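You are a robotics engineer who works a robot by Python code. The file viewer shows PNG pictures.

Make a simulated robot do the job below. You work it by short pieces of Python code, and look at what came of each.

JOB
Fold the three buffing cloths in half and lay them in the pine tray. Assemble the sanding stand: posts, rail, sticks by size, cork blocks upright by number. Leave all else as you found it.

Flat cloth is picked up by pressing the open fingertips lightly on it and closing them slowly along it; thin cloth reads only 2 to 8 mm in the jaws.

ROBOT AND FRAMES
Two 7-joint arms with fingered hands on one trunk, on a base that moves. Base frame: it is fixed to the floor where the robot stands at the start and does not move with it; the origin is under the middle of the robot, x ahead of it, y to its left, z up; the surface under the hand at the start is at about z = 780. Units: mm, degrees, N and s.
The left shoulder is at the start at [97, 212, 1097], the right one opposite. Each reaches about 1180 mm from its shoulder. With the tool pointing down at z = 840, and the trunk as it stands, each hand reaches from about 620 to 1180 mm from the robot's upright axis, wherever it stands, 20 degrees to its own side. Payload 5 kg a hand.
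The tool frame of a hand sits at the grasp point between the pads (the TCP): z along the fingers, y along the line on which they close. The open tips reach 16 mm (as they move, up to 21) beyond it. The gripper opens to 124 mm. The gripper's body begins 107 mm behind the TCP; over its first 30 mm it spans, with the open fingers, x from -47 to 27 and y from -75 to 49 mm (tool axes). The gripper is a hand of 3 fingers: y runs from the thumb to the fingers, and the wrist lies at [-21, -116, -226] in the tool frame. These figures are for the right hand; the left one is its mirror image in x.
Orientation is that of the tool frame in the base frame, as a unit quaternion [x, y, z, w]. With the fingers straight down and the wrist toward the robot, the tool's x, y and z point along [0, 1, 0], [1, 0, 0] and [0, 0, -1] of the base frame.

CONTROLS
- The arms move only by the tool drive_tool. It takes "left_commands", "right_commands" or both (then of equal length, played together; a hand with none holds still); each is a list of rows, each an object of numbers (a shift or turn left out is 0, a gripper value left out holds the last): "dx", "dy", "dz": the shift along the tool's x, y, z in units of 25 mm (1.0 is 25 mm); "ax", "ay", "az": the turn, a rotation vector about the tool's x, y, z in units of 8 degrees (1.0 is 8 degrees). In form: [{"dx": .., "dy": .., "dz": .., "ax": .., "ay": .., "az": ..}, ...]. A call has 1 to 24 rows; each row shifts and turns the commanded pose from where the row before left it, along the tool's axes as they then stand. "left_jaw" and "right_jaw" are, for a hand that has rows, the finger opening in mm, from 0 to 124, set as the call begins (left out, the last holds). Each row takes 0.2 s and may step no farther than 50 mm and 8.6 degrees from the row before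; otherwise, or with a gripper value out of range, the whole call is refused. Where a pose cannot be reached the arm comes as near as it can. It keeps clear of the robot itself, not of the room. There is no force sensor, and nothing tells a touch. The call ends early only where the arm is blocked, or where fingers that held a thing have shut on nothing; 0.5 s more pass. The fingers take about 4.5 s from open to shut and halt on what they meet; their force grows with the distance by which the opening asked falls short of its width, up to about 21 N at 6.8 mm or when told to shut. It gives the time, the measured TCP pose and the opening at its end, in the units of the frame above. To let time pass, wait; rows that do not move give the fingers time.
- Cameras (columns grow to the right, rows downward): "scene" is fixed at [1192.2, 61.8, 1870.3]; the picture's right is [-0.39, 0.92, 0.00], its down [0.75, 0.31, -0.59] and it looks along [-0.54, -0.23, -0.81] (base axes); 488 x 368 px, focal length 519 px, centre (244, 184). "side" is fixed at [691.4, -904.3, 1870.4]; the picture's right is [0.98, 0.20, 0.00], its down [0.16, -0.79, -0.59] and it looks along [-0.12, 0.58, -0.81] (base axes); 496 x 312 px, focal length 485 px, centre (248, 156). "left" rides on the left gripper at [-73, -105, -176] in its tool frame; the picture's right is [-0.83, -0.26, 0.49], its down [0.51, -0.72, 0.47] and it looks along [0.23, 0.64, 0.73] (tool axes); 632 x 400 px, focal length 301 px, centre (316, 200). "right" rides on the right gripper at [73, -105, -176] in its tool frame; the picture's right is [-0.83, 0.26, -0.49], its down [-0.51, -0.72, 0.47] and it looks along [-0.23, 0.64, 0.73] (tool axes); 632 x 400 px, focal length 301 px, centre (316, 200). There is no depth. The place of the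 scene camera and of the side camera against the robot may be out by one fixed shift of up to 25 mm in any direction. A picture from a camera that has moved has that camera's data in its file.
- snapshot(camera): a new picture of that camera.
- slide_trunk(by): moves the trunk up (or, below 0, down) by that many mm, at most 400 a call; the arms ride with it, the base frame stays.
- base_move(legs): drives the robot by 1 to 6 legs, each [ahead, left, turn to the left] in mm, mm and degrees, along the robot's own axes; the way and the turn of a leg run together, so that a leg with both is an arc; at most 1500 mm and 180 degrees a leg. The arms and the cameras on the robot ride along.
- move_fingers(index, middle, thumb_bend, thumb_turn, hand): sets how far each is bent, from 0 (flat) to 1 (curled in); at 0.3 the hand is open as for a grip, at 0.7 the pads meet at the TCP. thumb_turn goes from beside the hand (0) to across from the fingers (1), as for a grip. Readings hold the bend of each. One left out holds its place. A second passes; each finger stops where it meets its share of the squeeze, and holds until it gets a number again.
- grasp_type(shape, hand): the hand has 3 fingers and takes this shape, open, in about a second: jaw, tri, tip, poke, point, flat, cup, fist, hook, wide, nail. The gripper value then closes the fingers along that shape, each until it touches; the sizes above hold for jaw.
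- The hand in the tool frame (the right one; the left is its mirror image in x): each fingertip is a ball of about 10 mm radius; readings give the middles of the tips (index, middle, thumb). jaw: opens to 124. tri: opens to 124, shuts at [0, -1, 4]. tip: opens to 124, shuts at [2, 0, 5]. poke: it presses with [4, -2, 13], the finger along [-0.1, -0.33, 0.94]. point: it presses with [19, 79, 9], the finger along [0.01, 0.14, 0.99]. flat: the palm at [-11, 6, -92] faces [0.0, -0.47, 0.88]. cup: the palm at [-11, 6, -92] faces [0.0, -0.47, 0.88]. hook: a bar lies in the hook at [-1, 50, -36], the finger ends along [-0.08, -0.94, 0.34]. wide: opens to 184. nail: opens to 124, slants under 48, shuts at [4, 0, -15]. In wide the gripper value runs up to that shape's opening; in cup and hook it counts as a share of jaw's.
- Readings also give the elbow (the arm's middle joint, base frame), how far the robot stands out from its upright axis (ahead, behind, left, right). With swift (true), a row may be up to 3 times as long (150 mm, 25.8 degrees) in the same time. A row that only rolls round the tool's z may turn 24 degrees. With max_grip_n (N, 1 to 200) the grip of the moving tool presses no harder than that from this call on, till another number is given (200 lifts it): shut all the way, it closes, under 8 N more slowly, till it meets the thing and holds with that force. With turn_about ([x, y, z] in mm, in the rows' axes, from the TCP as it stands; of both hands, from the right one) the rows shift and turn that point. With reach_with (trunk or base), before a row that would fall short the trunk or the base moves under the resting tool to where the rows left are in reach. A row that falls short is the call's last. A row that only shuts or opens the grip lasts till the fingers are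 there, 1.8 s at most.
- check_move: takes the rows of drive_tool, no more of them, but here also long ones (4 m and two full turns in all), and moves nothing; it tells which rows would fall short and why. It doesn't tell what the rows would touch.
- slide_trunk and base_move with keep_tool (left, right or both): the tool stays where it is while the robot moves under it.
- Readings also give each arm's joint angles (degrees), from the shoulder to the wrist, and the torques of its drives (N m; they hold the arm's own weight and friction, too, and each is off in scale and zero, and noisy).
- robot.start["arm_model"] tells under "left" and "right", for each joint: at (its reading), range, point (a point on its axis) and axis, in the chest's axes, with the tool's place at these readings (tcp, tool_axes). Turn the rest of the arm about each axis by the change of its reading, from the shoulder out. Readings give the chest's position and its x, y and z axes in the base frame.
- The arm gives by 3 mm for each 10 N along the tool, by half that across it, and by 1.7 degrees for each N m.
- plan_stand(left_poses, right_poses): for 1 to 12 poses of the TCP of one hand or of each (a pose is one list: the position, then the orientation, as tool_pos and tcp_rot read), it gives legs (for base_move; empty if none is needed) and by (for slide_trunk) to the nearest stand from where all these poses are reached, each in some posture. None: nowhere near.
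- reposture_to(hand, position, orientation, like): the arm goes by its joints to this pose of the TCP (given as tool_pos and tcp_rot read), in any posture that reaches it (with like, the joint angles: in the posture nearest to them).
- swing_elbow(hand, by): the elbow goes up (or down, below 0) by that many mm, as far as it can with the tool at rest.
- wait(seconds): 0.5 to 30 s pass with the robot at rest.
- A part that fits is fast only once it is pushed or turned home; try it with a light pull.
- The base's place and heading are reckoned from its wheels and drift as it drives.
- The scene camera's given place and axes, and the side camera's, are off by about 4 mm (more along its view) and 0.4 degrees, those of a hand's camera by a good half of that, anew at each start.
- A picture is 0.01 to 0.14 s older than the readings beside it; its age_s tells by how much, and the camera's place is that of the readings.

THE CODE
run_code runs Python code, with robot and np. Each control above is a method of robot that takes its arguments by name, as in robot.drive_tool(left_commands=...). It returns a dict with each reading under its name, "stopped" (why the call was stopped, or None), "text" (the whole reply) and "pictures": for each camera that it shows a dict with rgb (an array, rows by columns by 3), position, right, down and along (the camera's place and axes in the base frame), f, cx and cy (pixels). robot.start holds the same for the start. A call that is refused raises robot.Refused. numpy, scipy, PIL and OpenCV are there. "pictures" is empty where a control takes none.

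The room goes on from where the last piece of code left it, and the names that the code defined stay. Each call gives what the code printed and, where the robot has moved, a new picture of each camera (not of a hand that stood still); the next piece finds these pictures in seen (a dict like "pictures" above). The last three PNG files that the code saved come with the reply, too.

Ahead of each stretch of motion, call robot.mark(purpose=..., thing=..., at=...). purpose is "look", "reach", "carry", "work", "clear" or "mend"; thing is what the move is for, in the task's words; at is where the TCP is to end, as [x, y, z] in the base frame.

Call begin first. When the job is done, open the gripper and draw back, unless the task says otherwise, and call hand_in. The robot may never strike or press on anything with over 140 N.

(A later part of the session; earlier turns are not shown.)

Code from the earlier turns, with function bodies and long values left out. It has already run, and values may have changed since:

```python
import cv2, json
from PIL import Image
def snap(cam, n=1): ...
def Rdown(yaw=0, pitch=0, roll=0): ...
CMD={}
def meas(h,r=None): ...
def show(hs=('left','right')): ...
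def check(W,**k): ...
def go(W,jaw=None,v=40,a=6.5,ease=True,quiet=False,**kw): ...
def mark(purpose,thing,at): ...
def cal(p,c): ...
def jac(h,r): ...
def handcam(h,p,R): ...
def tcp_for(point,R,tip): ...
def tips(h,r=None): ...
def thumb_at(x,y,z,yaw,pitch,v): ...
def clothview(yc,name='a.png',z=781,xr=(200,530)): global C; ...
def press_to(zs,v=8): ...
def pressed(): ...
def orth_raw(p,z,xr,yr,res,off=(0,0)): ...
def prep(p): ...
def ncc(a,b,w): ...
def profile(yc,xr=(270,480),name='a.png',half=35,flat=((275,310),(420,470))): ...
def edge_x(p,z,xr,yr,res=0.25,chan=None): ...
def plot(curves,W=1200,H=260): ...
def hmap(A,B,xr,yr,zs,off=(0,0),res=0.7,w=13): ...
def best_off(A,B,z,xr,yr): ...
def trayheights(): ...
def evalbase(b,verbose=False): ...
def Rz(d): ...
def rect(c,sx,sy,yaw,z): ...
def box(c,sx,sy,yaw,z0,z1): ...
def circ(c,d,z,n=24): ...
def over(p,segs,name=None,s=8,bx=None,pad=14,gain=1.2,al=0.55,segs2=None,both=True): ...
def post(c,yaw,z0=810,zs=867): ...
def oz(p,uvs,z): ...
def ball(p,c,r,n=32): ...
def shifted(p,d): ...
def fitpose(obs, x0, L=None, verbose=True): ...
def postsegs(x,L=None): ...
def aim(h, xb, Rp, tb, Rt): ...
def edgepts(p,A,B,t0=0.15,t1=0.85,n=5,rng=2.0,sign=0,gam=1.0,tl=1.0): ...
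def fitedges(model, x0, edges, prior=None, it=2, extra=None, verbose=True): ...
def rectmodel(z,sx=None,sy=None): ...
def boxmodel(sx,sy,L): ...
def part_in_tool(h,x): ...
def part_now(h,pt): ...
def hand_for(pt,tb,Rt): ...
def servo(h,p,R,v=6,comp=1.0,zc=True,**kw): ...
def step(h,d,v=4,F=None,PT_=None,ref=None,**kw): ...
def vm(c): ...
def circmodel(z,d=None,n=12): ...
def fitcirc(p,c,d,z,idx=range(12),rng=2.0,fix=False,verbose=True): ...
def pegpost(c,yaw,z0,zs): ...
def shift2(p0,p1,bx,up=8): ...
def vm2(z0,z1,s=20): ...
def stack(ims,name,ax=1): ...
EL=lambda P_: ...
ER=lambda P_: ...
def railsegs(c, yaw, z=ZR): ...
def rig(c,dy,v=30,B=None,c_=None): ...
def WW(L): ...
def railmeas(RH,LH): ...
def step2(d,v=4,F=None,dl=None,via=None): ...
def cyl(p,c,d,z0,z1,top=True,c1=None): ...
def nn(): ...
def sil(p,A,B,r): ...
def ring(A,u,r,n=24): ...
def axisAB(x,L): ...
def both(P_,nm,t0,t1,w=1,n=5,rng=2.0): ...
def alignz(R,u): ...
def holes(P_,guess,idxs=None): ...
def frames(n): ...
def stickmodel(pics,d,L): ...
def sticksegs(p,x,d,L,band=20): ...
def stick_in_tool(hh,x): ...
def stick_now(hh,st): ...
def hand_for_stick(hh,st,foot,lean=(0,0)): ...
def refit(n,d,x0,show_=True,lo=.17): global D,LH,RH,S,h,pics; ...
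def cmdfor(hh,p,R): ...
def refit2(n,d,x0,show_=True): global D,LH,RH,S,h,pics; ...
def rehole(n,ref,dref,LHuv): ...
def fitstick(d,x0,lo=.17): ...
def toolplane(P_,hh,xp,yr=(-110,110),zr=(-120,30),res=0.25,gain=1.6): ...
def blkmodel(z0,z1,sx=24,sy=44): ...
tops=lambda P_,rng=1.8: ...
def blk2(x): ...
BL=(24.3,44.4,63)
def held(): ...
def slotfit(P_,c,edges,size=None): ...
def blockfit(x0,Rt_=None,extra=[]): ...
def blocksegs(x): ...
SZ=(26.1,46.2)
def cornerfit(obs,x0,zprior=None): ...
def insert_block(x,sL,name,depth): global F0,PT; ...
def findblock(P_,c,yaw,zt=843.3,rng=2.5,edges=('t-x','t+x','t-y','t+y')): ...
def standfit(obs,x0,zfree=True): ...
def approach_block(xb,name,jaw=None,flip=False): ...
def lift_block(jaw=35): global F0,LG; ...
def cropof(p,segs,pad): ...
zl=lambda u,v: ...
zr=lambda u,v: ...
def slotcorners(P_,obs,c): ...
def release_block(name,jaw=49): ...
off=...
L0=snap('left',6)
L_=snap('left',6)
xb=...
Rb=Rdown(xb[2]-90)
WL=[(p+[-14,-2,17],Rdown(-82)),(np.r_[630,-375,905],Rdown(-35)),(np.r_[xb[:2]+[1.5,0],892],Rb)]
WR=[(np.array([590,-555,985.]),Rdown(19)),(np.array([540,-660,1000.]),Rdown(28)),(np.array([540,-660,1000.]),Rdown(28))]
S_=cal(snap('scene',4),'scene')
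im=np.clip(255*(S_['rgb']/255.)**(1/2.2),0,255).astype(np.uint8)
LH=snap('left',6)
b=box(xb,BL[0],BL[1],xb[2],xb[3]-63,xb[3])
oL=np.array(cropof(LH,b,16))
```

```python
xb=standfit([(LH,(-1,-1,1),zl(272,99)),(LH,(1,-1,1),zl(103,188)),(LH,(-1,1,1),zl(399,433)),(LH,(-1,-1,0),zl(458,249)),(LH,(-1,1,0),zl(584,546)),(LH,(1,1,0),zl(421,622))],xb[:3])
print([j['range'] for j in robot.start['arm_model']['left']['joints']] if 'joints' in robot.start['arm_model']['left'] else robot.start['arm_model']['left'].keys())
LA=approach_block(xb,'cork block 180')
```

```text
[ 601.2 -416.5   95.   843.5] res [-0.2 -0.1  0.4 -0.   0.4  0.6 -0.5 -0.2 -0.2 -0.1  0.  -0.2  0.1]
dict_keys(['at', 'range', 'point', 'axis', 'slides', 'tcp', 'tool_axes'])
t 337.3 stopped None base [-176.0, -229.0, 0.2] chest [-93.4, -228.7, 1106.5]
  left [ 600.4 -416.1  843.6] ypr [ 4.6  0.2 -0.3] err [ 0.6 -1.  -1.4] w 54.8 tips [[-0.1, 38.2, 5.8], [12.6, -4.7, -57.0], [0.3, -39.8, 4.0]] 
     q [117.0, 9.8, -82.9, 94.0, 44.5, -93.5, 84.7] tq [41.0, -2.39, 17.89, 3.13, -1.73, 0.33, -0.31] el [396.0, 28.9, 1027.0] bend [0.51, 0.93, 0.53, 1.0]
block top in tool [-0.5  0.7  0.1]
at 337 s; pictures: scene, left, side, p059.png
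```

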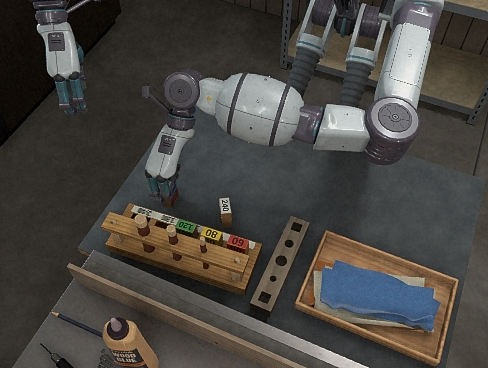

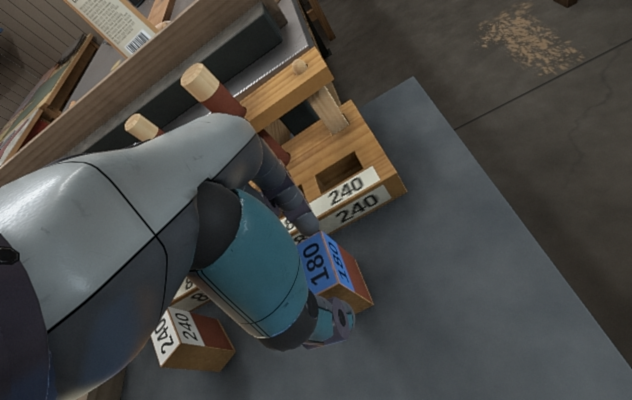

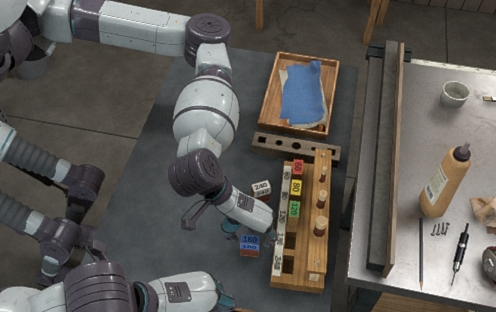

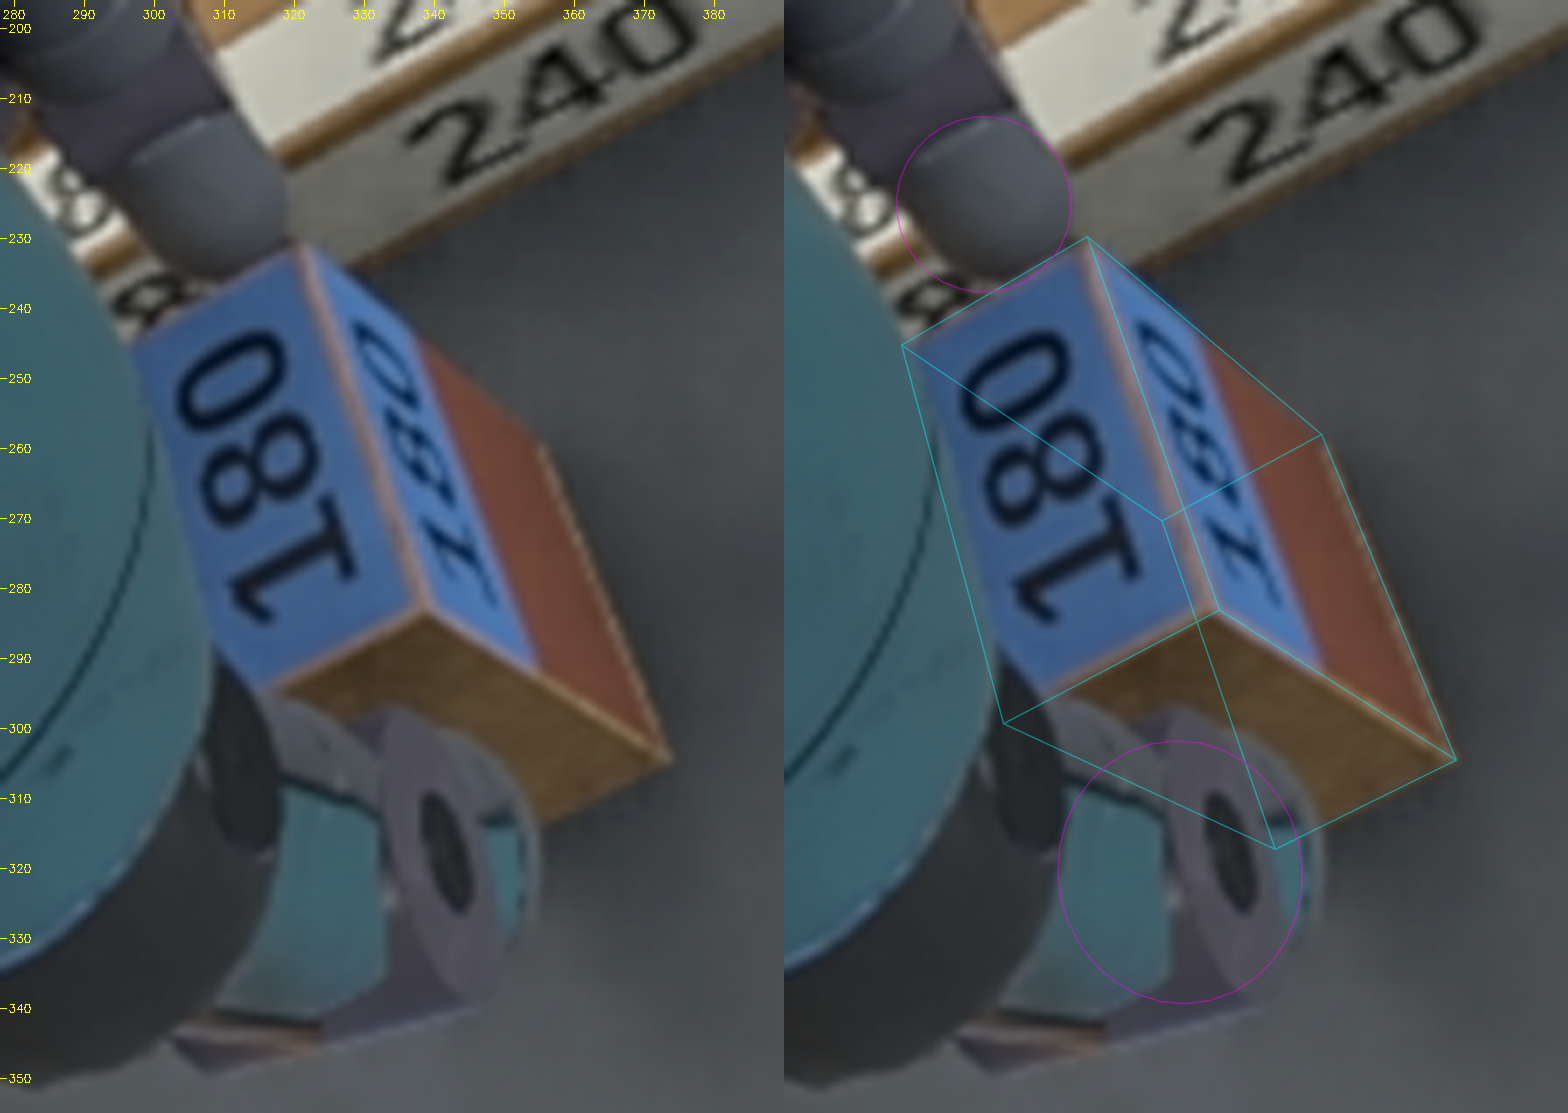

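```python
ok=lift_block(35); print(ok)
c180=np.array([690.5,-384.0])
if ok:
    p,R=CMD['left']; mark('carry','cork block 180',np.r_[c180,895])
    r=go({'left':[(p+[0,0,28],R,15)]},quiet=True); ok=held()
if ok:
    W={'left':[(p+[6,2,56],Rdown(-8)),(np.r_[648,-399,906],Rdown(-62)),(np.r_[c180+[-10,-2.5],904],Rdown(-83)),(np.r_[c180+[0.2,-0.2],896],Rdown(-86.2),15)]}
    c=check(W)
    if 'every row' in c['text']:
        r=go(W,v=32); print(held())
        LH=snap('left',6); RH=snap('right',8)
        pm,Rm=meas('left'); x0=np.r_[pm+Rm@[-0.8,0.3,63],0,0,3.8]
        RHs=shifted(RH,-off); sg=blocksegs(x0)+rect(c180,*SZ,3.8,810.5)
        oL=np.array(cropof(LH,sg,16)); oR=np.array(cropof(RHs,sg,16)); print(oL,oR)
        for P_ in (LH,RHs): Image.fromarray(over(P_,blocksegs(x0),s=7,pad=16,gain=1.4,segs2=rect(c180,*SZ,3.8,810.5),al=.45)).save(nn())
```

```text
t 339.6 stopped None base [-176.0, -229.0, 0.2] chest [-93.5, -228.7, 1106.5]
  left [ 600.4 -416.   843.3] ypr [ 4.6  0.2 -0.3] err [ 0.6 -0.9 -1.7] w 38.0 tips [[-0.6, 28.3, 3.9], [12.0, -3.0, -70.7], [0.2, -31.1, 4.1]] 
     q [117.0, 9.8, -82.9, 94.0, 44.5, -93.4, 84.7] tq [42.96, -2.61, 18.57, 1.74, -1.48, -0.04, -0.2] el [396.0, 29.0, 1026.1] bend [0.58, 1.0, 0.57, 1.0]
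True
label shift in hand (array([0., 0.]), 0.95) 38.0 [[-0.6, 28.3, 3.9], [12.0, -3.0, -70.7], [0.2, -31.1, 4.1]]
16 rows: every row is in reach
left fingertips at the last pose, as now bent (base frame): [[692.0, -413.0, 889.0], [703.0, -381.0, 965.0], [689.0, -354.0, 891.0]]
t 344.4 stopped None base [-176.0, -229.0, 0.2] chest [-93.3, -228.7, 1107.7]
  left [ 690.7 -385.2  894.1] ypr [-86.1  -0.1  -0.3] err [ 0.  -1.  -1.9] w 38.0 tips [[-0.6, 28.3, 3.9], [12.0, -3.0, -70.7], [0.2, -31.1, 4.1]] 
     q [116.3, 10.3, -68.5, 63.0, 94.8, -73.6, -37.8] tq [50.03, -1.11, 15.34, 5.22, 0.39, 0.82, -0.32] el [395.0, 35.1, 1031.0] bend [0.57, 1.0, 0.57, 1.0]
label shift in hand (array([-0.2,  0.1]), 0.81) 38.0 [[-0.6, 28.3, 3.9], [12.0, -3.0, -70.7], [0.2, -31.1, 4.1]]
True
[279 212] [183  41]
at 344 s; pictures: scene, left, side, p060.png, p061.png
```

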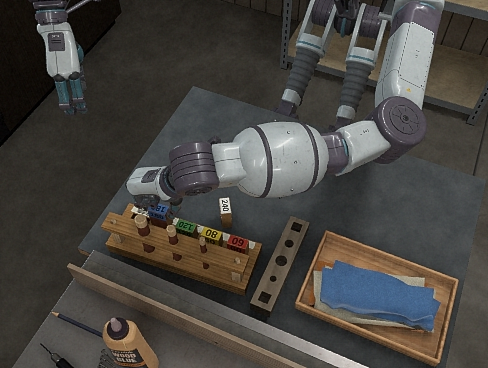

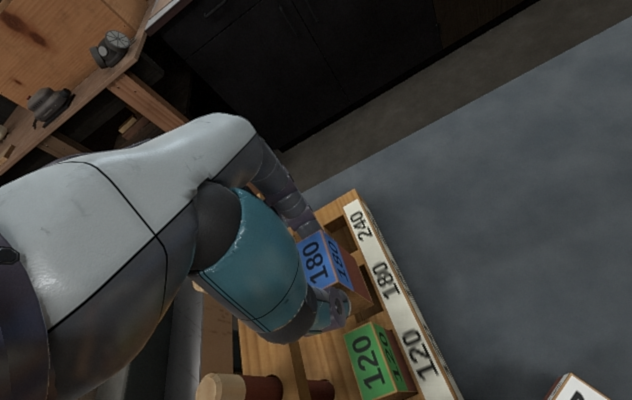

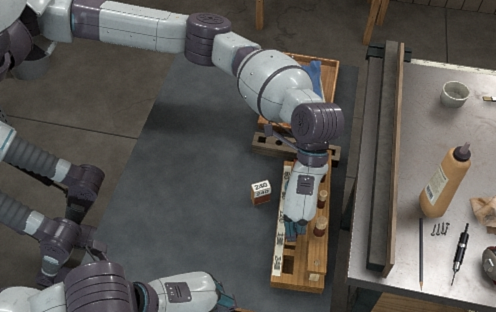

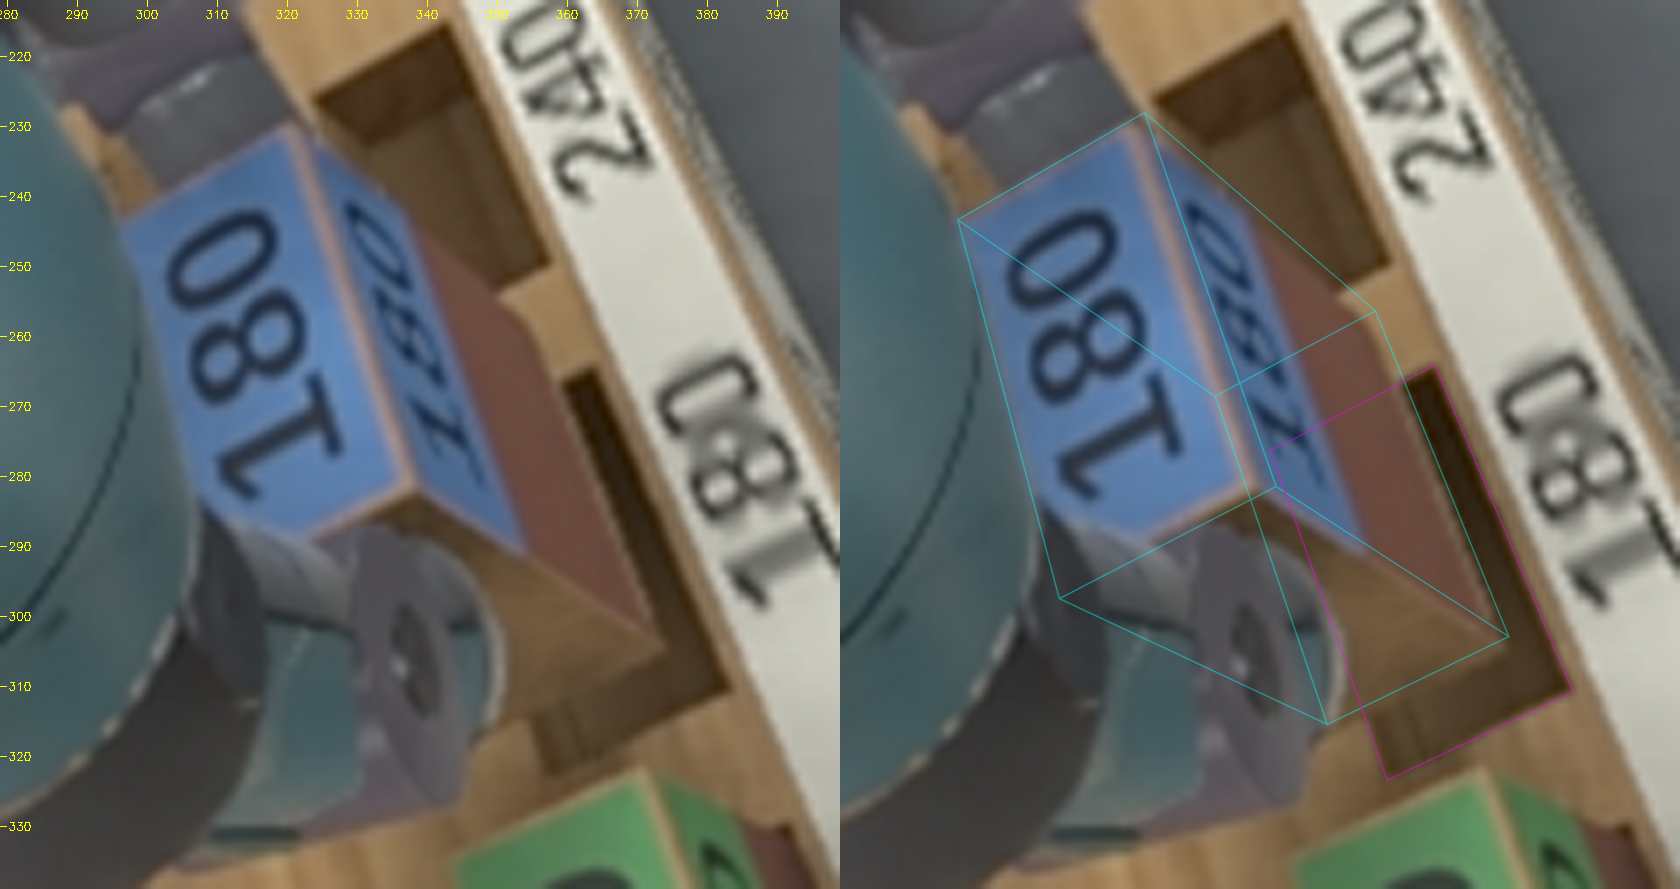

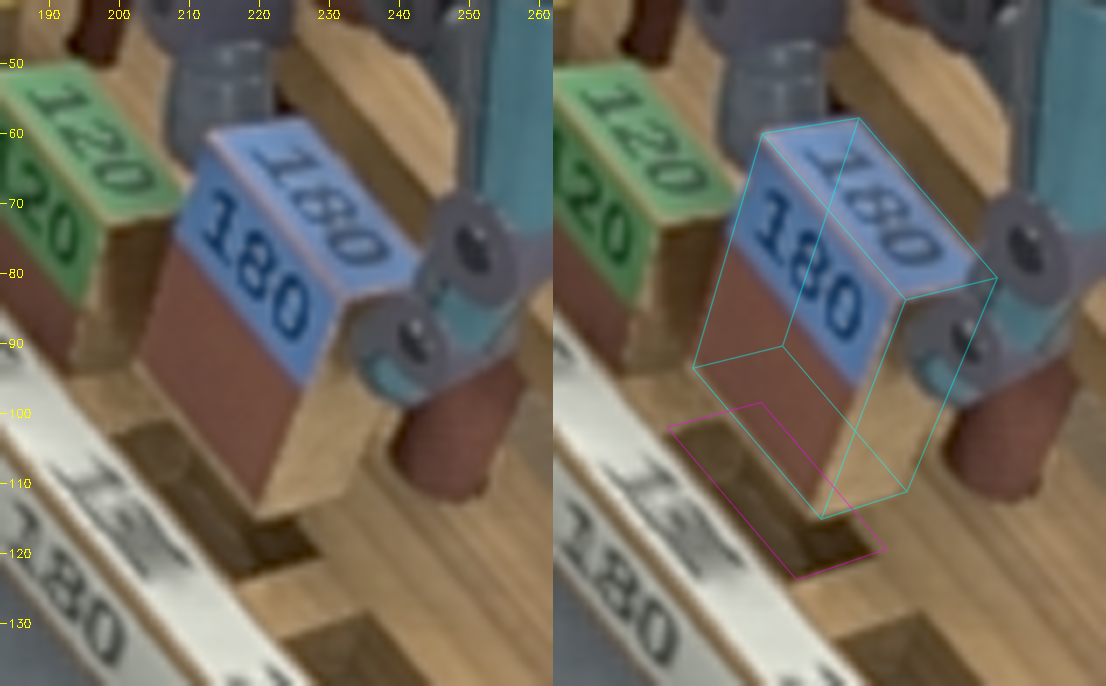

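```python
sL=slotfit(LH,c180,[('-x',dict(rng=1.5)),('+y',dict(rng=2,t0=0.1,t1=0.7)),('-y',dict(t0=0.03,t1=0.17,rng=2))],size=SZ)
sL2=slotcorners(LH,[((-1,-1),zl(594,365)),((-1,1),zl(732,691)),((1,1),zl(548,779))],c180)
sR=slotcorners(RH,[((-1,1),zr(109,434)),((-1,-1),zr(237,582)),((1,-1),zr(324,555))],c180+off[:2])
R2=shifted(RH,np.r_[sL[:2]-sR[:2],0]); print(sR[:2]-sL[:2])
obsL=[(LH,(-1,-1,1),zl(294,119)),(LH,(-1,1,1),zl(419,486)),(LH,(1,-1,1),zl(113,221)),(LH,(-1,-1,0),zl(527,320)),(LH,(-1,1,0),zl(667,649))]
x=cornerfit(obsL+[(R2,(-1,1,1),zr(208,130)),(R2,(1,1,1),zr(304,117)),(R2,(-1,-1,1),zr(343,301)),(R2,(-1,-1,0),zr(256,520)),(R2,(-1,1,0),zr(130,368)),(R2,(1,-1,0),zr(343,494))],x0)
xl=cornerfit(obsL,x0,zprior=1)
print(x0, part_in_tool('left',x)[0])
```

```text
[690.37, -384.07, 4.25] | -x:5 0.00/0.11 +y:5 0.06/0.18 -y:5 0.06/0.03
[ 690.5 -384.1    3.9] [-0.  -0.1  0.1 -0.  -0.1  0.1  0. ]
[ 694.9 -387.6    3.5] [-0.2 -0.3 -0.1  0.4  0.4 -0.1 -0.1]
[ 4.5 -3.5]
[ 690.  -384.2  831.7    1.1    0.5    3.6] res [ 0.4 -0.4  0.4  0.4 -0.3  0.3  1.2  0.  -0.2 -0.3 -0.1  0.3  0.1  0.1  0.9  0.2  0.5 -0.3  0.4 -0.6  0.4 -0.4  0. ]
[ 690.5 -384.4  831.1    1.3    0.3    3.9] res [ 0.2 -0.3  0.2  0.  -0.5  0.4  0.7  0.3 -0.6 -0.3  0. ]
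[ 689.5 -385.4  831.1    0.     0.     3.8] [-0.3 -0.9 62.4]
at 344 s; pictures: none, as the robot has not moved
```

```python
x=np.array([690.15,-384.3,831.5,1.1,0.4,3.7]); sL=np.array([690.4,-384.1,3.9])
ok,e=insert_block(x,sL,'cork block 180',9); print(ok,e)
```

```text
at rim [1.5 0.1 2.1] [-0.2 -0.3  3.8]
in [-0.9 -0.3 -7.7] [-0.2 -0.3  3.8] err [ 0.4 -1.1 -0.5] F [0.5 1.1 3.7]
label shift in hand (array([-0.2, -0.4]), 0.87) 38.0 [[-0.6, 28.3, 3.9], [12.0, -3.0, -70.7], [-0.7, -30.5, 2.9]]
True [ 0.4 -1.1 -0.5]
at 347 s; pictures: scene, left, side, p062.png
```

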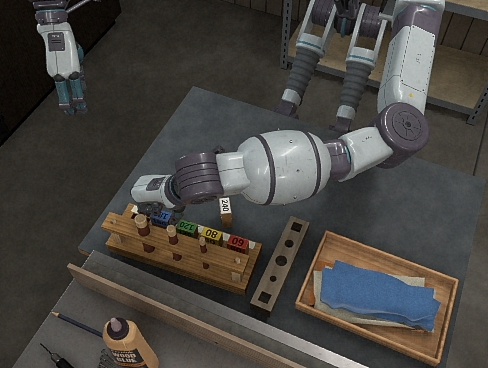

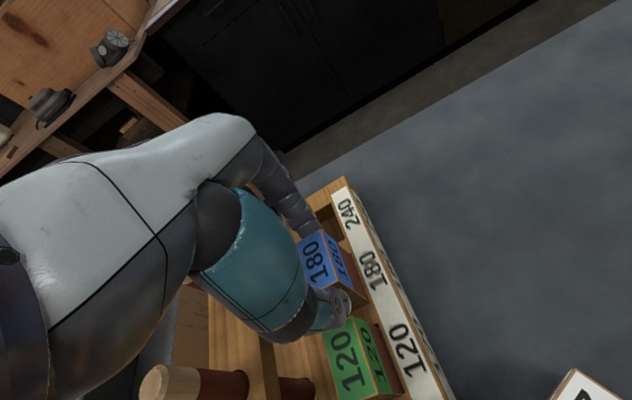

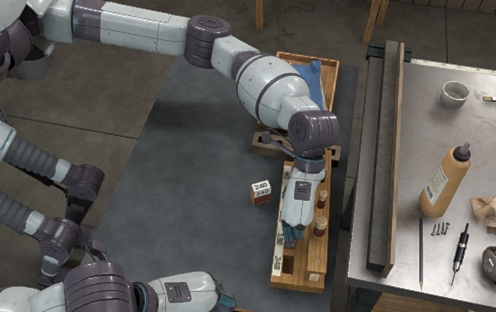

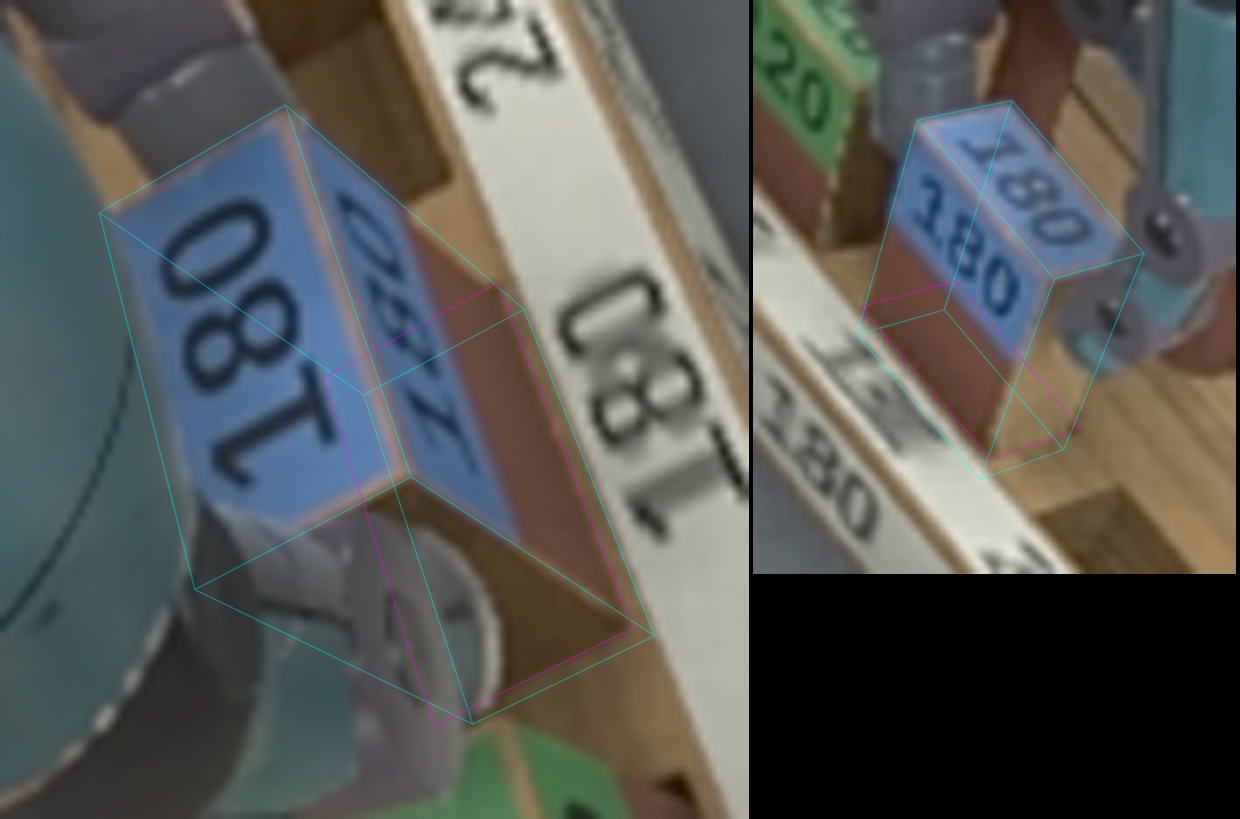

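```python
r=release_block('cork block 180',49.5)
L_=snap('left',6); R_=shifted(snap('right',6),np.r_[sL[:2]-sR[:2],0])
xs=np.r_[sL[:2],791.8,0,0,3.7]; S180=sL.copy()
stack([over(P_,blocksegs(xs),s=6,pad=24,gain=1.4,al=.35,both=False) for P_ in (L_,R_)],nn())
b=box((597,-266),BL[0],BL[1],121,780.3,843.3); print(cropof(L0,b,16))
Image.fromarray(over(L0,b,s=7,pad=16,al=.5)).save(nn())
print(robot.start['arm_model']['left']['range'])
p,R=CMD['left']; Rb=Rdown(31)
c=check({'left':[(p+[-14,2,17],Rdown(-82)),(np.r_[625,-320,905],Rdown(-30)),(np.r_[599,-266,892],Rb),(np.r_[599,-266,843],Rb)]})
```

```text
t 348.7 stopped None base [-176.0, -229.0, 0.2] chest [-93.7, -228.6, 1107.7]
  left [ 689.4 -386.1  885.1] ypr [-86.    1.2   0.3] err [ 0.3 -0.8 -0.8] w 47.8 tips [[0.1, 34.3, 5.0], [11.5, -4.2, -64.4], [-0.8, -36.4, 3.7]] 
     q [115.2, 11.2, -68.5, 64.4, 94.6, -71.7, -37.9] tq [47.94, -2.01, 15.99, 5.15, 0.4, 0.67, -0.3] el [393.0, 42.1, 1023.0] bend [0.53, 0.97, 0.54, 1.0]
(433, 237)
[[-66.0, 170.0], [-23.0, 147.0], [-147.0, 147.0], [2.0, 144.0], [-164.0, 164.0], [-115.0, 115.0], [-172.0, 172.0]]
22 rows: every row is in reach
left fingertips at the last pose, as now bent (base frame): [[629.0, -249.0, 837.0], [589.0, -258.0, 906.0], [569.0, -286.0, 838.0]]
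at 349 s; pictures: scene, left, side, p063.png, p064.png
```

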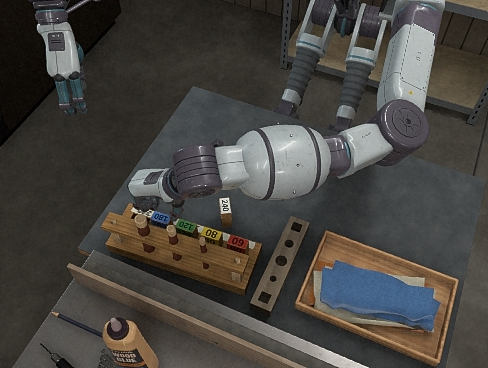

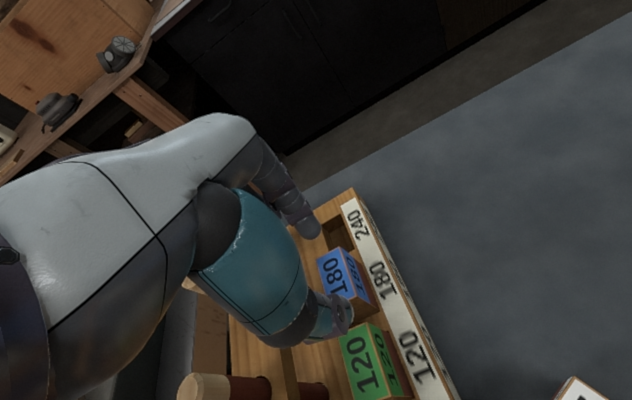

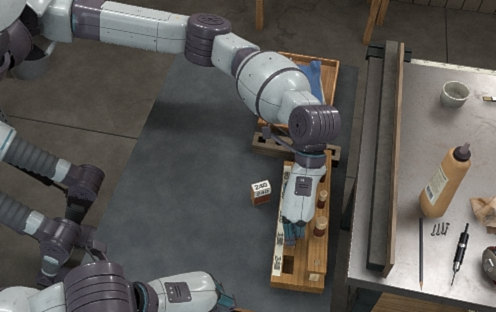

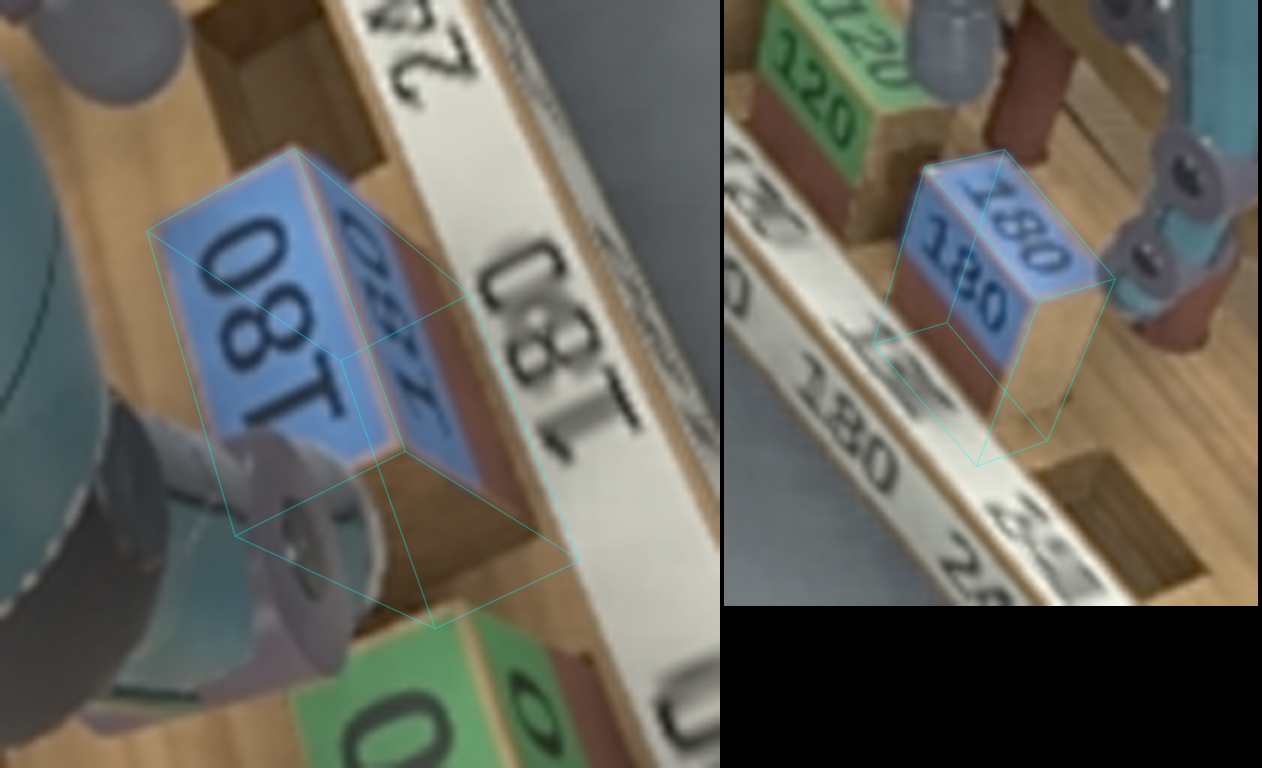

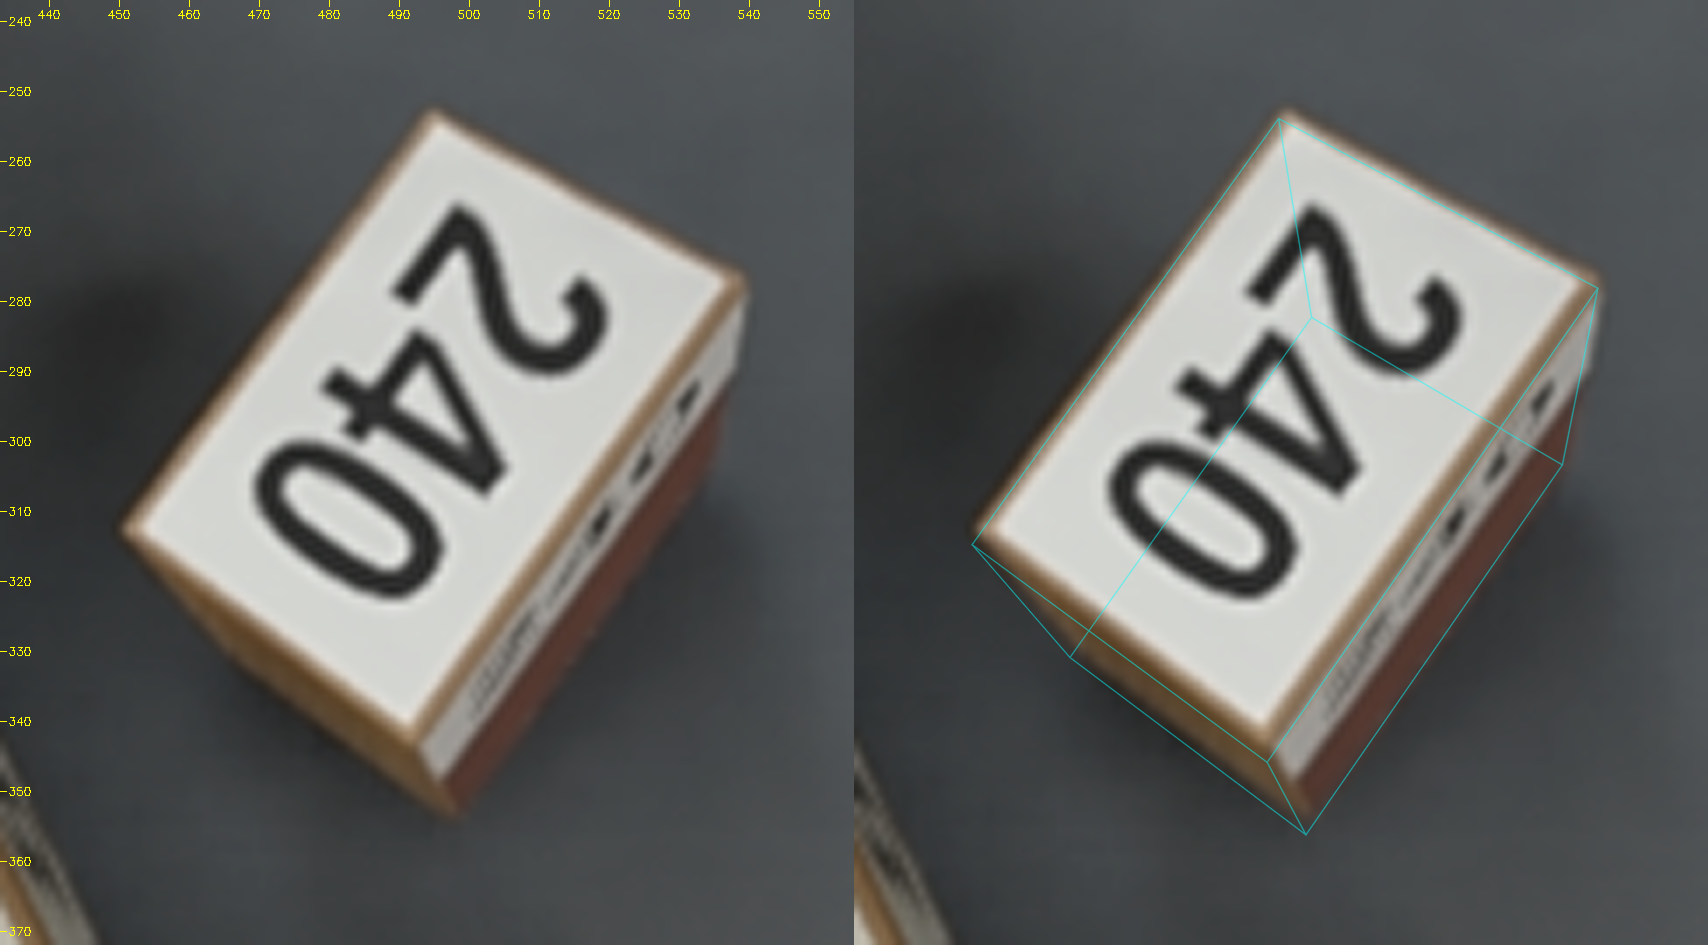

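```python
oL=np.array([433,237])
xb=standfit([(L0,(-1,1,1),zl(430,107)),(L0,(1,1,1),zl(750,276)),(L0,(-1,-1,1),zl(119,529)),(L0,(1,-1,1),zl(413,745)),(L0,(1,-1,0),zl(455,822))],[597,-266,121])
Rb=Rdown(xb[2]-90); p,R=CMD['left']
mark('reach','cork block 240',np.r_[xb[:2],843])
r=go({'left':[(p+[-16,4,17],Rdown(-81)),(np.r_[622,-322,905],Rdown(-30)),(np.r_[xb[:2]+[3,1.5],892],Rb)]},jaw=57,v=32)
LH=snap('left',6); b=box(xb,BL[0],BL[1],xb[2],xb[3]-63,xb[3]); oL=np.array(cropof(LH,b,16)); print(oL)
Image.fromarray(over(LH,b,s=7,pad=16,al=.5)).save(nn())
```

```text
[ 596.2 -266.9  120.6  843.4] res [ 0.1 -0.2 -0.2  0.   0.3 -0.   0.1  0.2 -0.4  0.   0.1]
t 353.2 stopped None base [-176.0, -229.0, 0.2] chest [-94.2, -228.6, 1108.4]
  left [ 599.9 -265.7  890.4] ypr [30.6  0.1 -0.1] err [ 0.7 -0.3 -1.6] w 57.7 tips [[0.3, 38.4, 5.2], [13.3, -4.5, -57.6], [-0.8, -39.8, 4.5]] 
     q [122.6, 21.2, -84.2, 101.9, 52.2, -106.8, 104.1] tq [41.18, -0.88, 18.34, 1.51, -1.67, -0.28, -0.38] el [380.9, 121.9, 1077.1] bend [0.51, 0.93, 0.51, 1.0]
[307 241]
at 353 s; pictures: scene, left, side, p065.png
```

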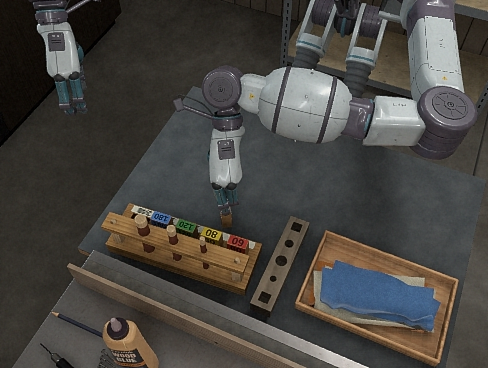

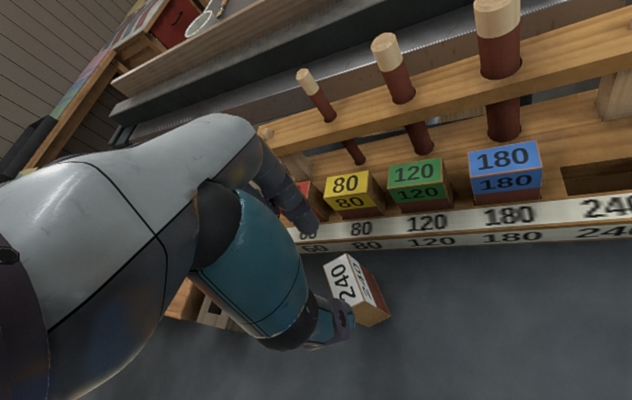

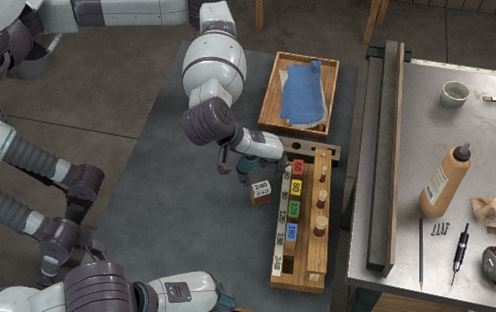

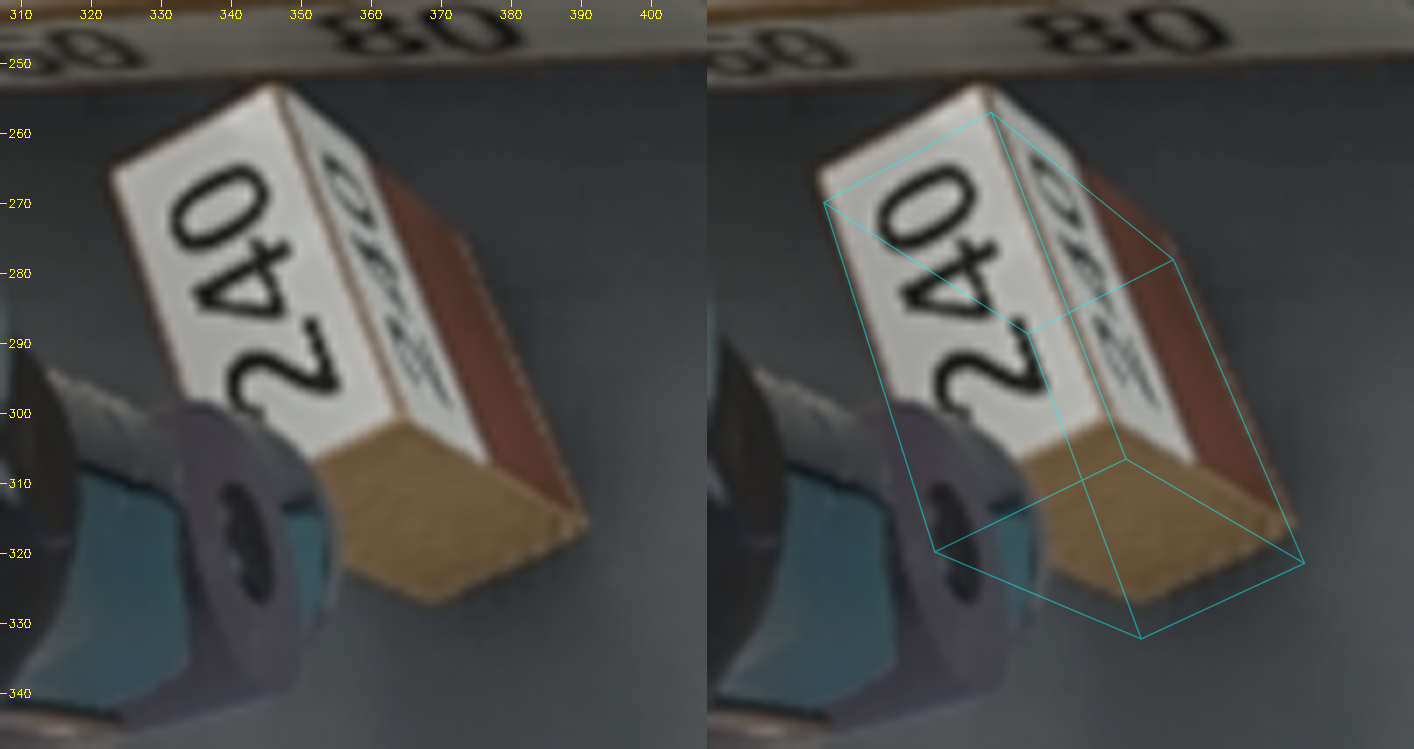

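```python
VIEW1=LH
xb=standfit([(LH,(-1,-1,1),zl(277,80)),(LH,(1,-1,1),zl(106,174)),(LH,(-1,1,1),zl(404,419)),(LH,(-1,-1,0),zl(462,235)),(LH,(-1,1,0),zl(592,525)),(LH,(1,1,0),zl(431,604))],xb[:3])
LA=approach_block(xb,'cork block 240')
```

```text
[ 600.2 -265.2  121.1  843.5] res [-0.2  0.1  0.6 -0.2  0.9 -0.1 -0.7 -0.5 -0.4  0.5 -0.5  0.2  0.1]
t 354.6 stopped None base [-176.0, -229.0, 0.2] chest [-93.5, -228.7, 1106.5]
  left [ 598.7 -265.8  843.3] ypr [31.2  0.1 -0.1] err [ 0.3 -1.2 -1.4] w 57.7 tips [[0.3, 38.4, 5.2], [13.3, -4.5, -57.6], [-0.8, -39.8, 4.5]] 
     q [122.8, 21.3, -89.7, 101.9, 52.1, -102.9, 107.9] tq [42.43, -1.03, 18.06, 0.72, -1.48, -0.19, -0.23] el [382.0, 122.0, 1071.2] bend [0.51, 0.93, 0.51, 1.0]
block top in tool [-0.3  1.5 -0.2]
at 355 s; pictures: scene, left, side, p066.png
```

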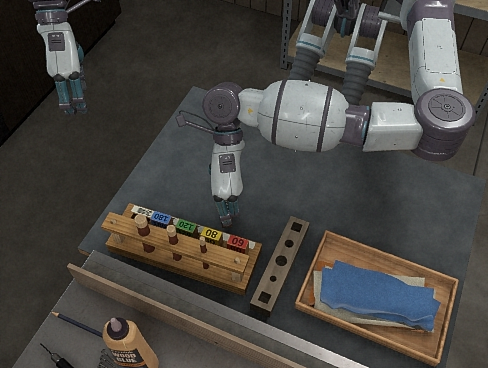

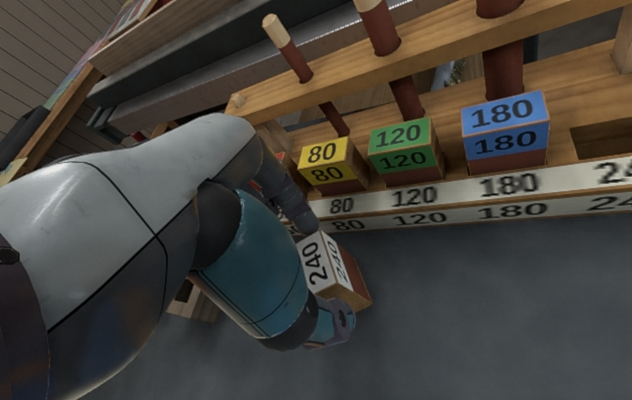

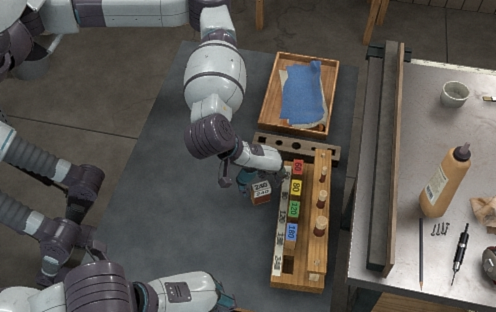

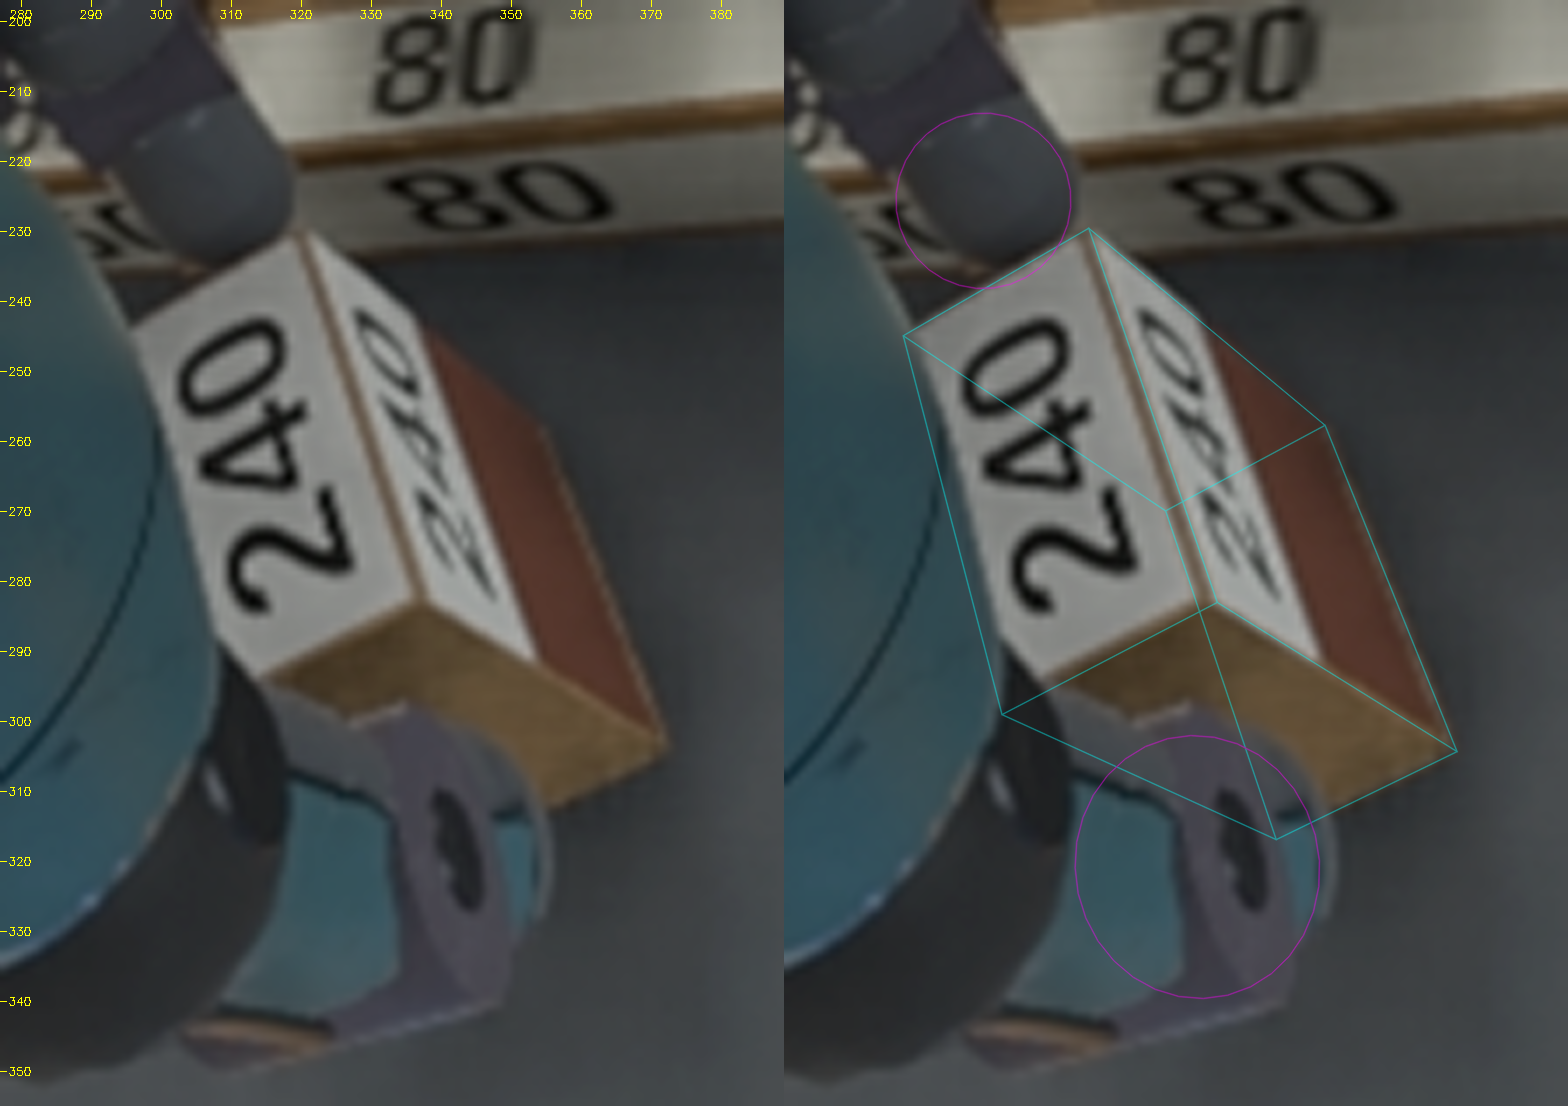

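```python
ok=lift_block(35); print(ok)
c240=np.array([694.2,-446.0])
if ok:
    p,R=CMD['left']; mark('carry','cork block 240',np.r_[c240,895])
    r=go({'left':[(p+[0,0,28],R,15)]},quiet=True); ok=held()
if ok:
    W={'left':[(p+[2,-26,54],Rdown(16)),(np.r_[630,-420,908],Rdown(-62)),(np.r_[c240+[-14,-1.5],906],Rdown(-83)),(np.r_[c240+[0.3,-0.2],896],Rdown(-86.2),15)]}
    c=check(W)
    if 'every row' in c['text']:
        r=go(W,v=32); print(held())
        LH=snap('left',6); RH=snap('right',8)
        pm,Rm=meas('left'); x0=np.r_[pm+Rm@[-0.3,0.3,62.8],0,0,3.8]
        off=np.array([4.5,-3.5,0]); RHs=shifted(RH,-off); sg=blocksegs(x0)+rect(c240,*SZ,3.8,810.5)
        oL=np.array(cropof(LH,sg,16)); oR=np.array(cropof(RHs,sg,16)); print(oL,oR)
        for P_ in (LH,RHs): Image.fromarray(over(P_,blocksegs(x0),s=7,pad=16,gain=1.4,segs2=rect(c240,*SZ,3.8,810.5),al=.45)).save(nn())
```

```text
t 356.9 stopped None base [-176.0, -229.0, 0.2] chest [-93.6, -228.7, 1106.5]
  left [ 598.7 -265.8  843.7] ypr [31.2  0.2 -0.1] err [ 0.3 -1.2 -1. ] w 39.4 tips [[-1.6, 27.9, 5.2], [12.7, -2.6, -70.7], [0.2, -31.0, 3.0]] 
     q [122.8, 21.3, -89.7, 101.9, 52.0, -102.9, 107.9] tq [40.77, -0.54, 17.72, 1.26, -1.61, -0.35, -0.29] el [381.8, 122.0, 1071.9] bend [0.58, 1.0, 0.57, 1.0]
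True
label shift in hand (array([ 0. , -0.1]), 0.98) 38.9 [[-1.6, 27.9, 5.2], [12.7, -2.6, -70.7], [0.2, -31.0, 3.0]]
21 rows: every row is in reach
left fingertips at the last pose, as now bent (base frame): [[696.0, -475.0, 889.0], [708.0, -443.0, 965.0], [693.0, -416.0, 891.0]]
t 362.8 stopped None base [-176.0, -229.0, 0.2] chest [-93.6, -228.6, 1107.8]
  left [ 695.8 -446.9  894.3] ypr [-85.9  -0.3   0.1] err [ 1.3 -0.7 -1.7] w 38.9 tips [[-1.6, 27.9, 5.2], [12.7, -2.6, -70.7], [0.2, -31.0, 3.0]] 
     q [120.3, 4.2, -75.1, 56.0, 99.0, -69.1, -38.1] tq [49.94, -1.53, 15.04, 3.3, 0.69, 0.81, -0.26] el [401.0, -17.0, 1059.9] bend [0.57, 1.0, 0.57, 1.0]
label shift in hand (array([ 0. , -0.1]), 0.91) 38.9 [[-1.6, 27.9, 5.2], [12.7, -2.6, -70.7], [0.2, -31.0, 3.0]]
True
[278 212] [207  74]
at 363 s; pictures: scene, left, side, p067.png, p068.png
```

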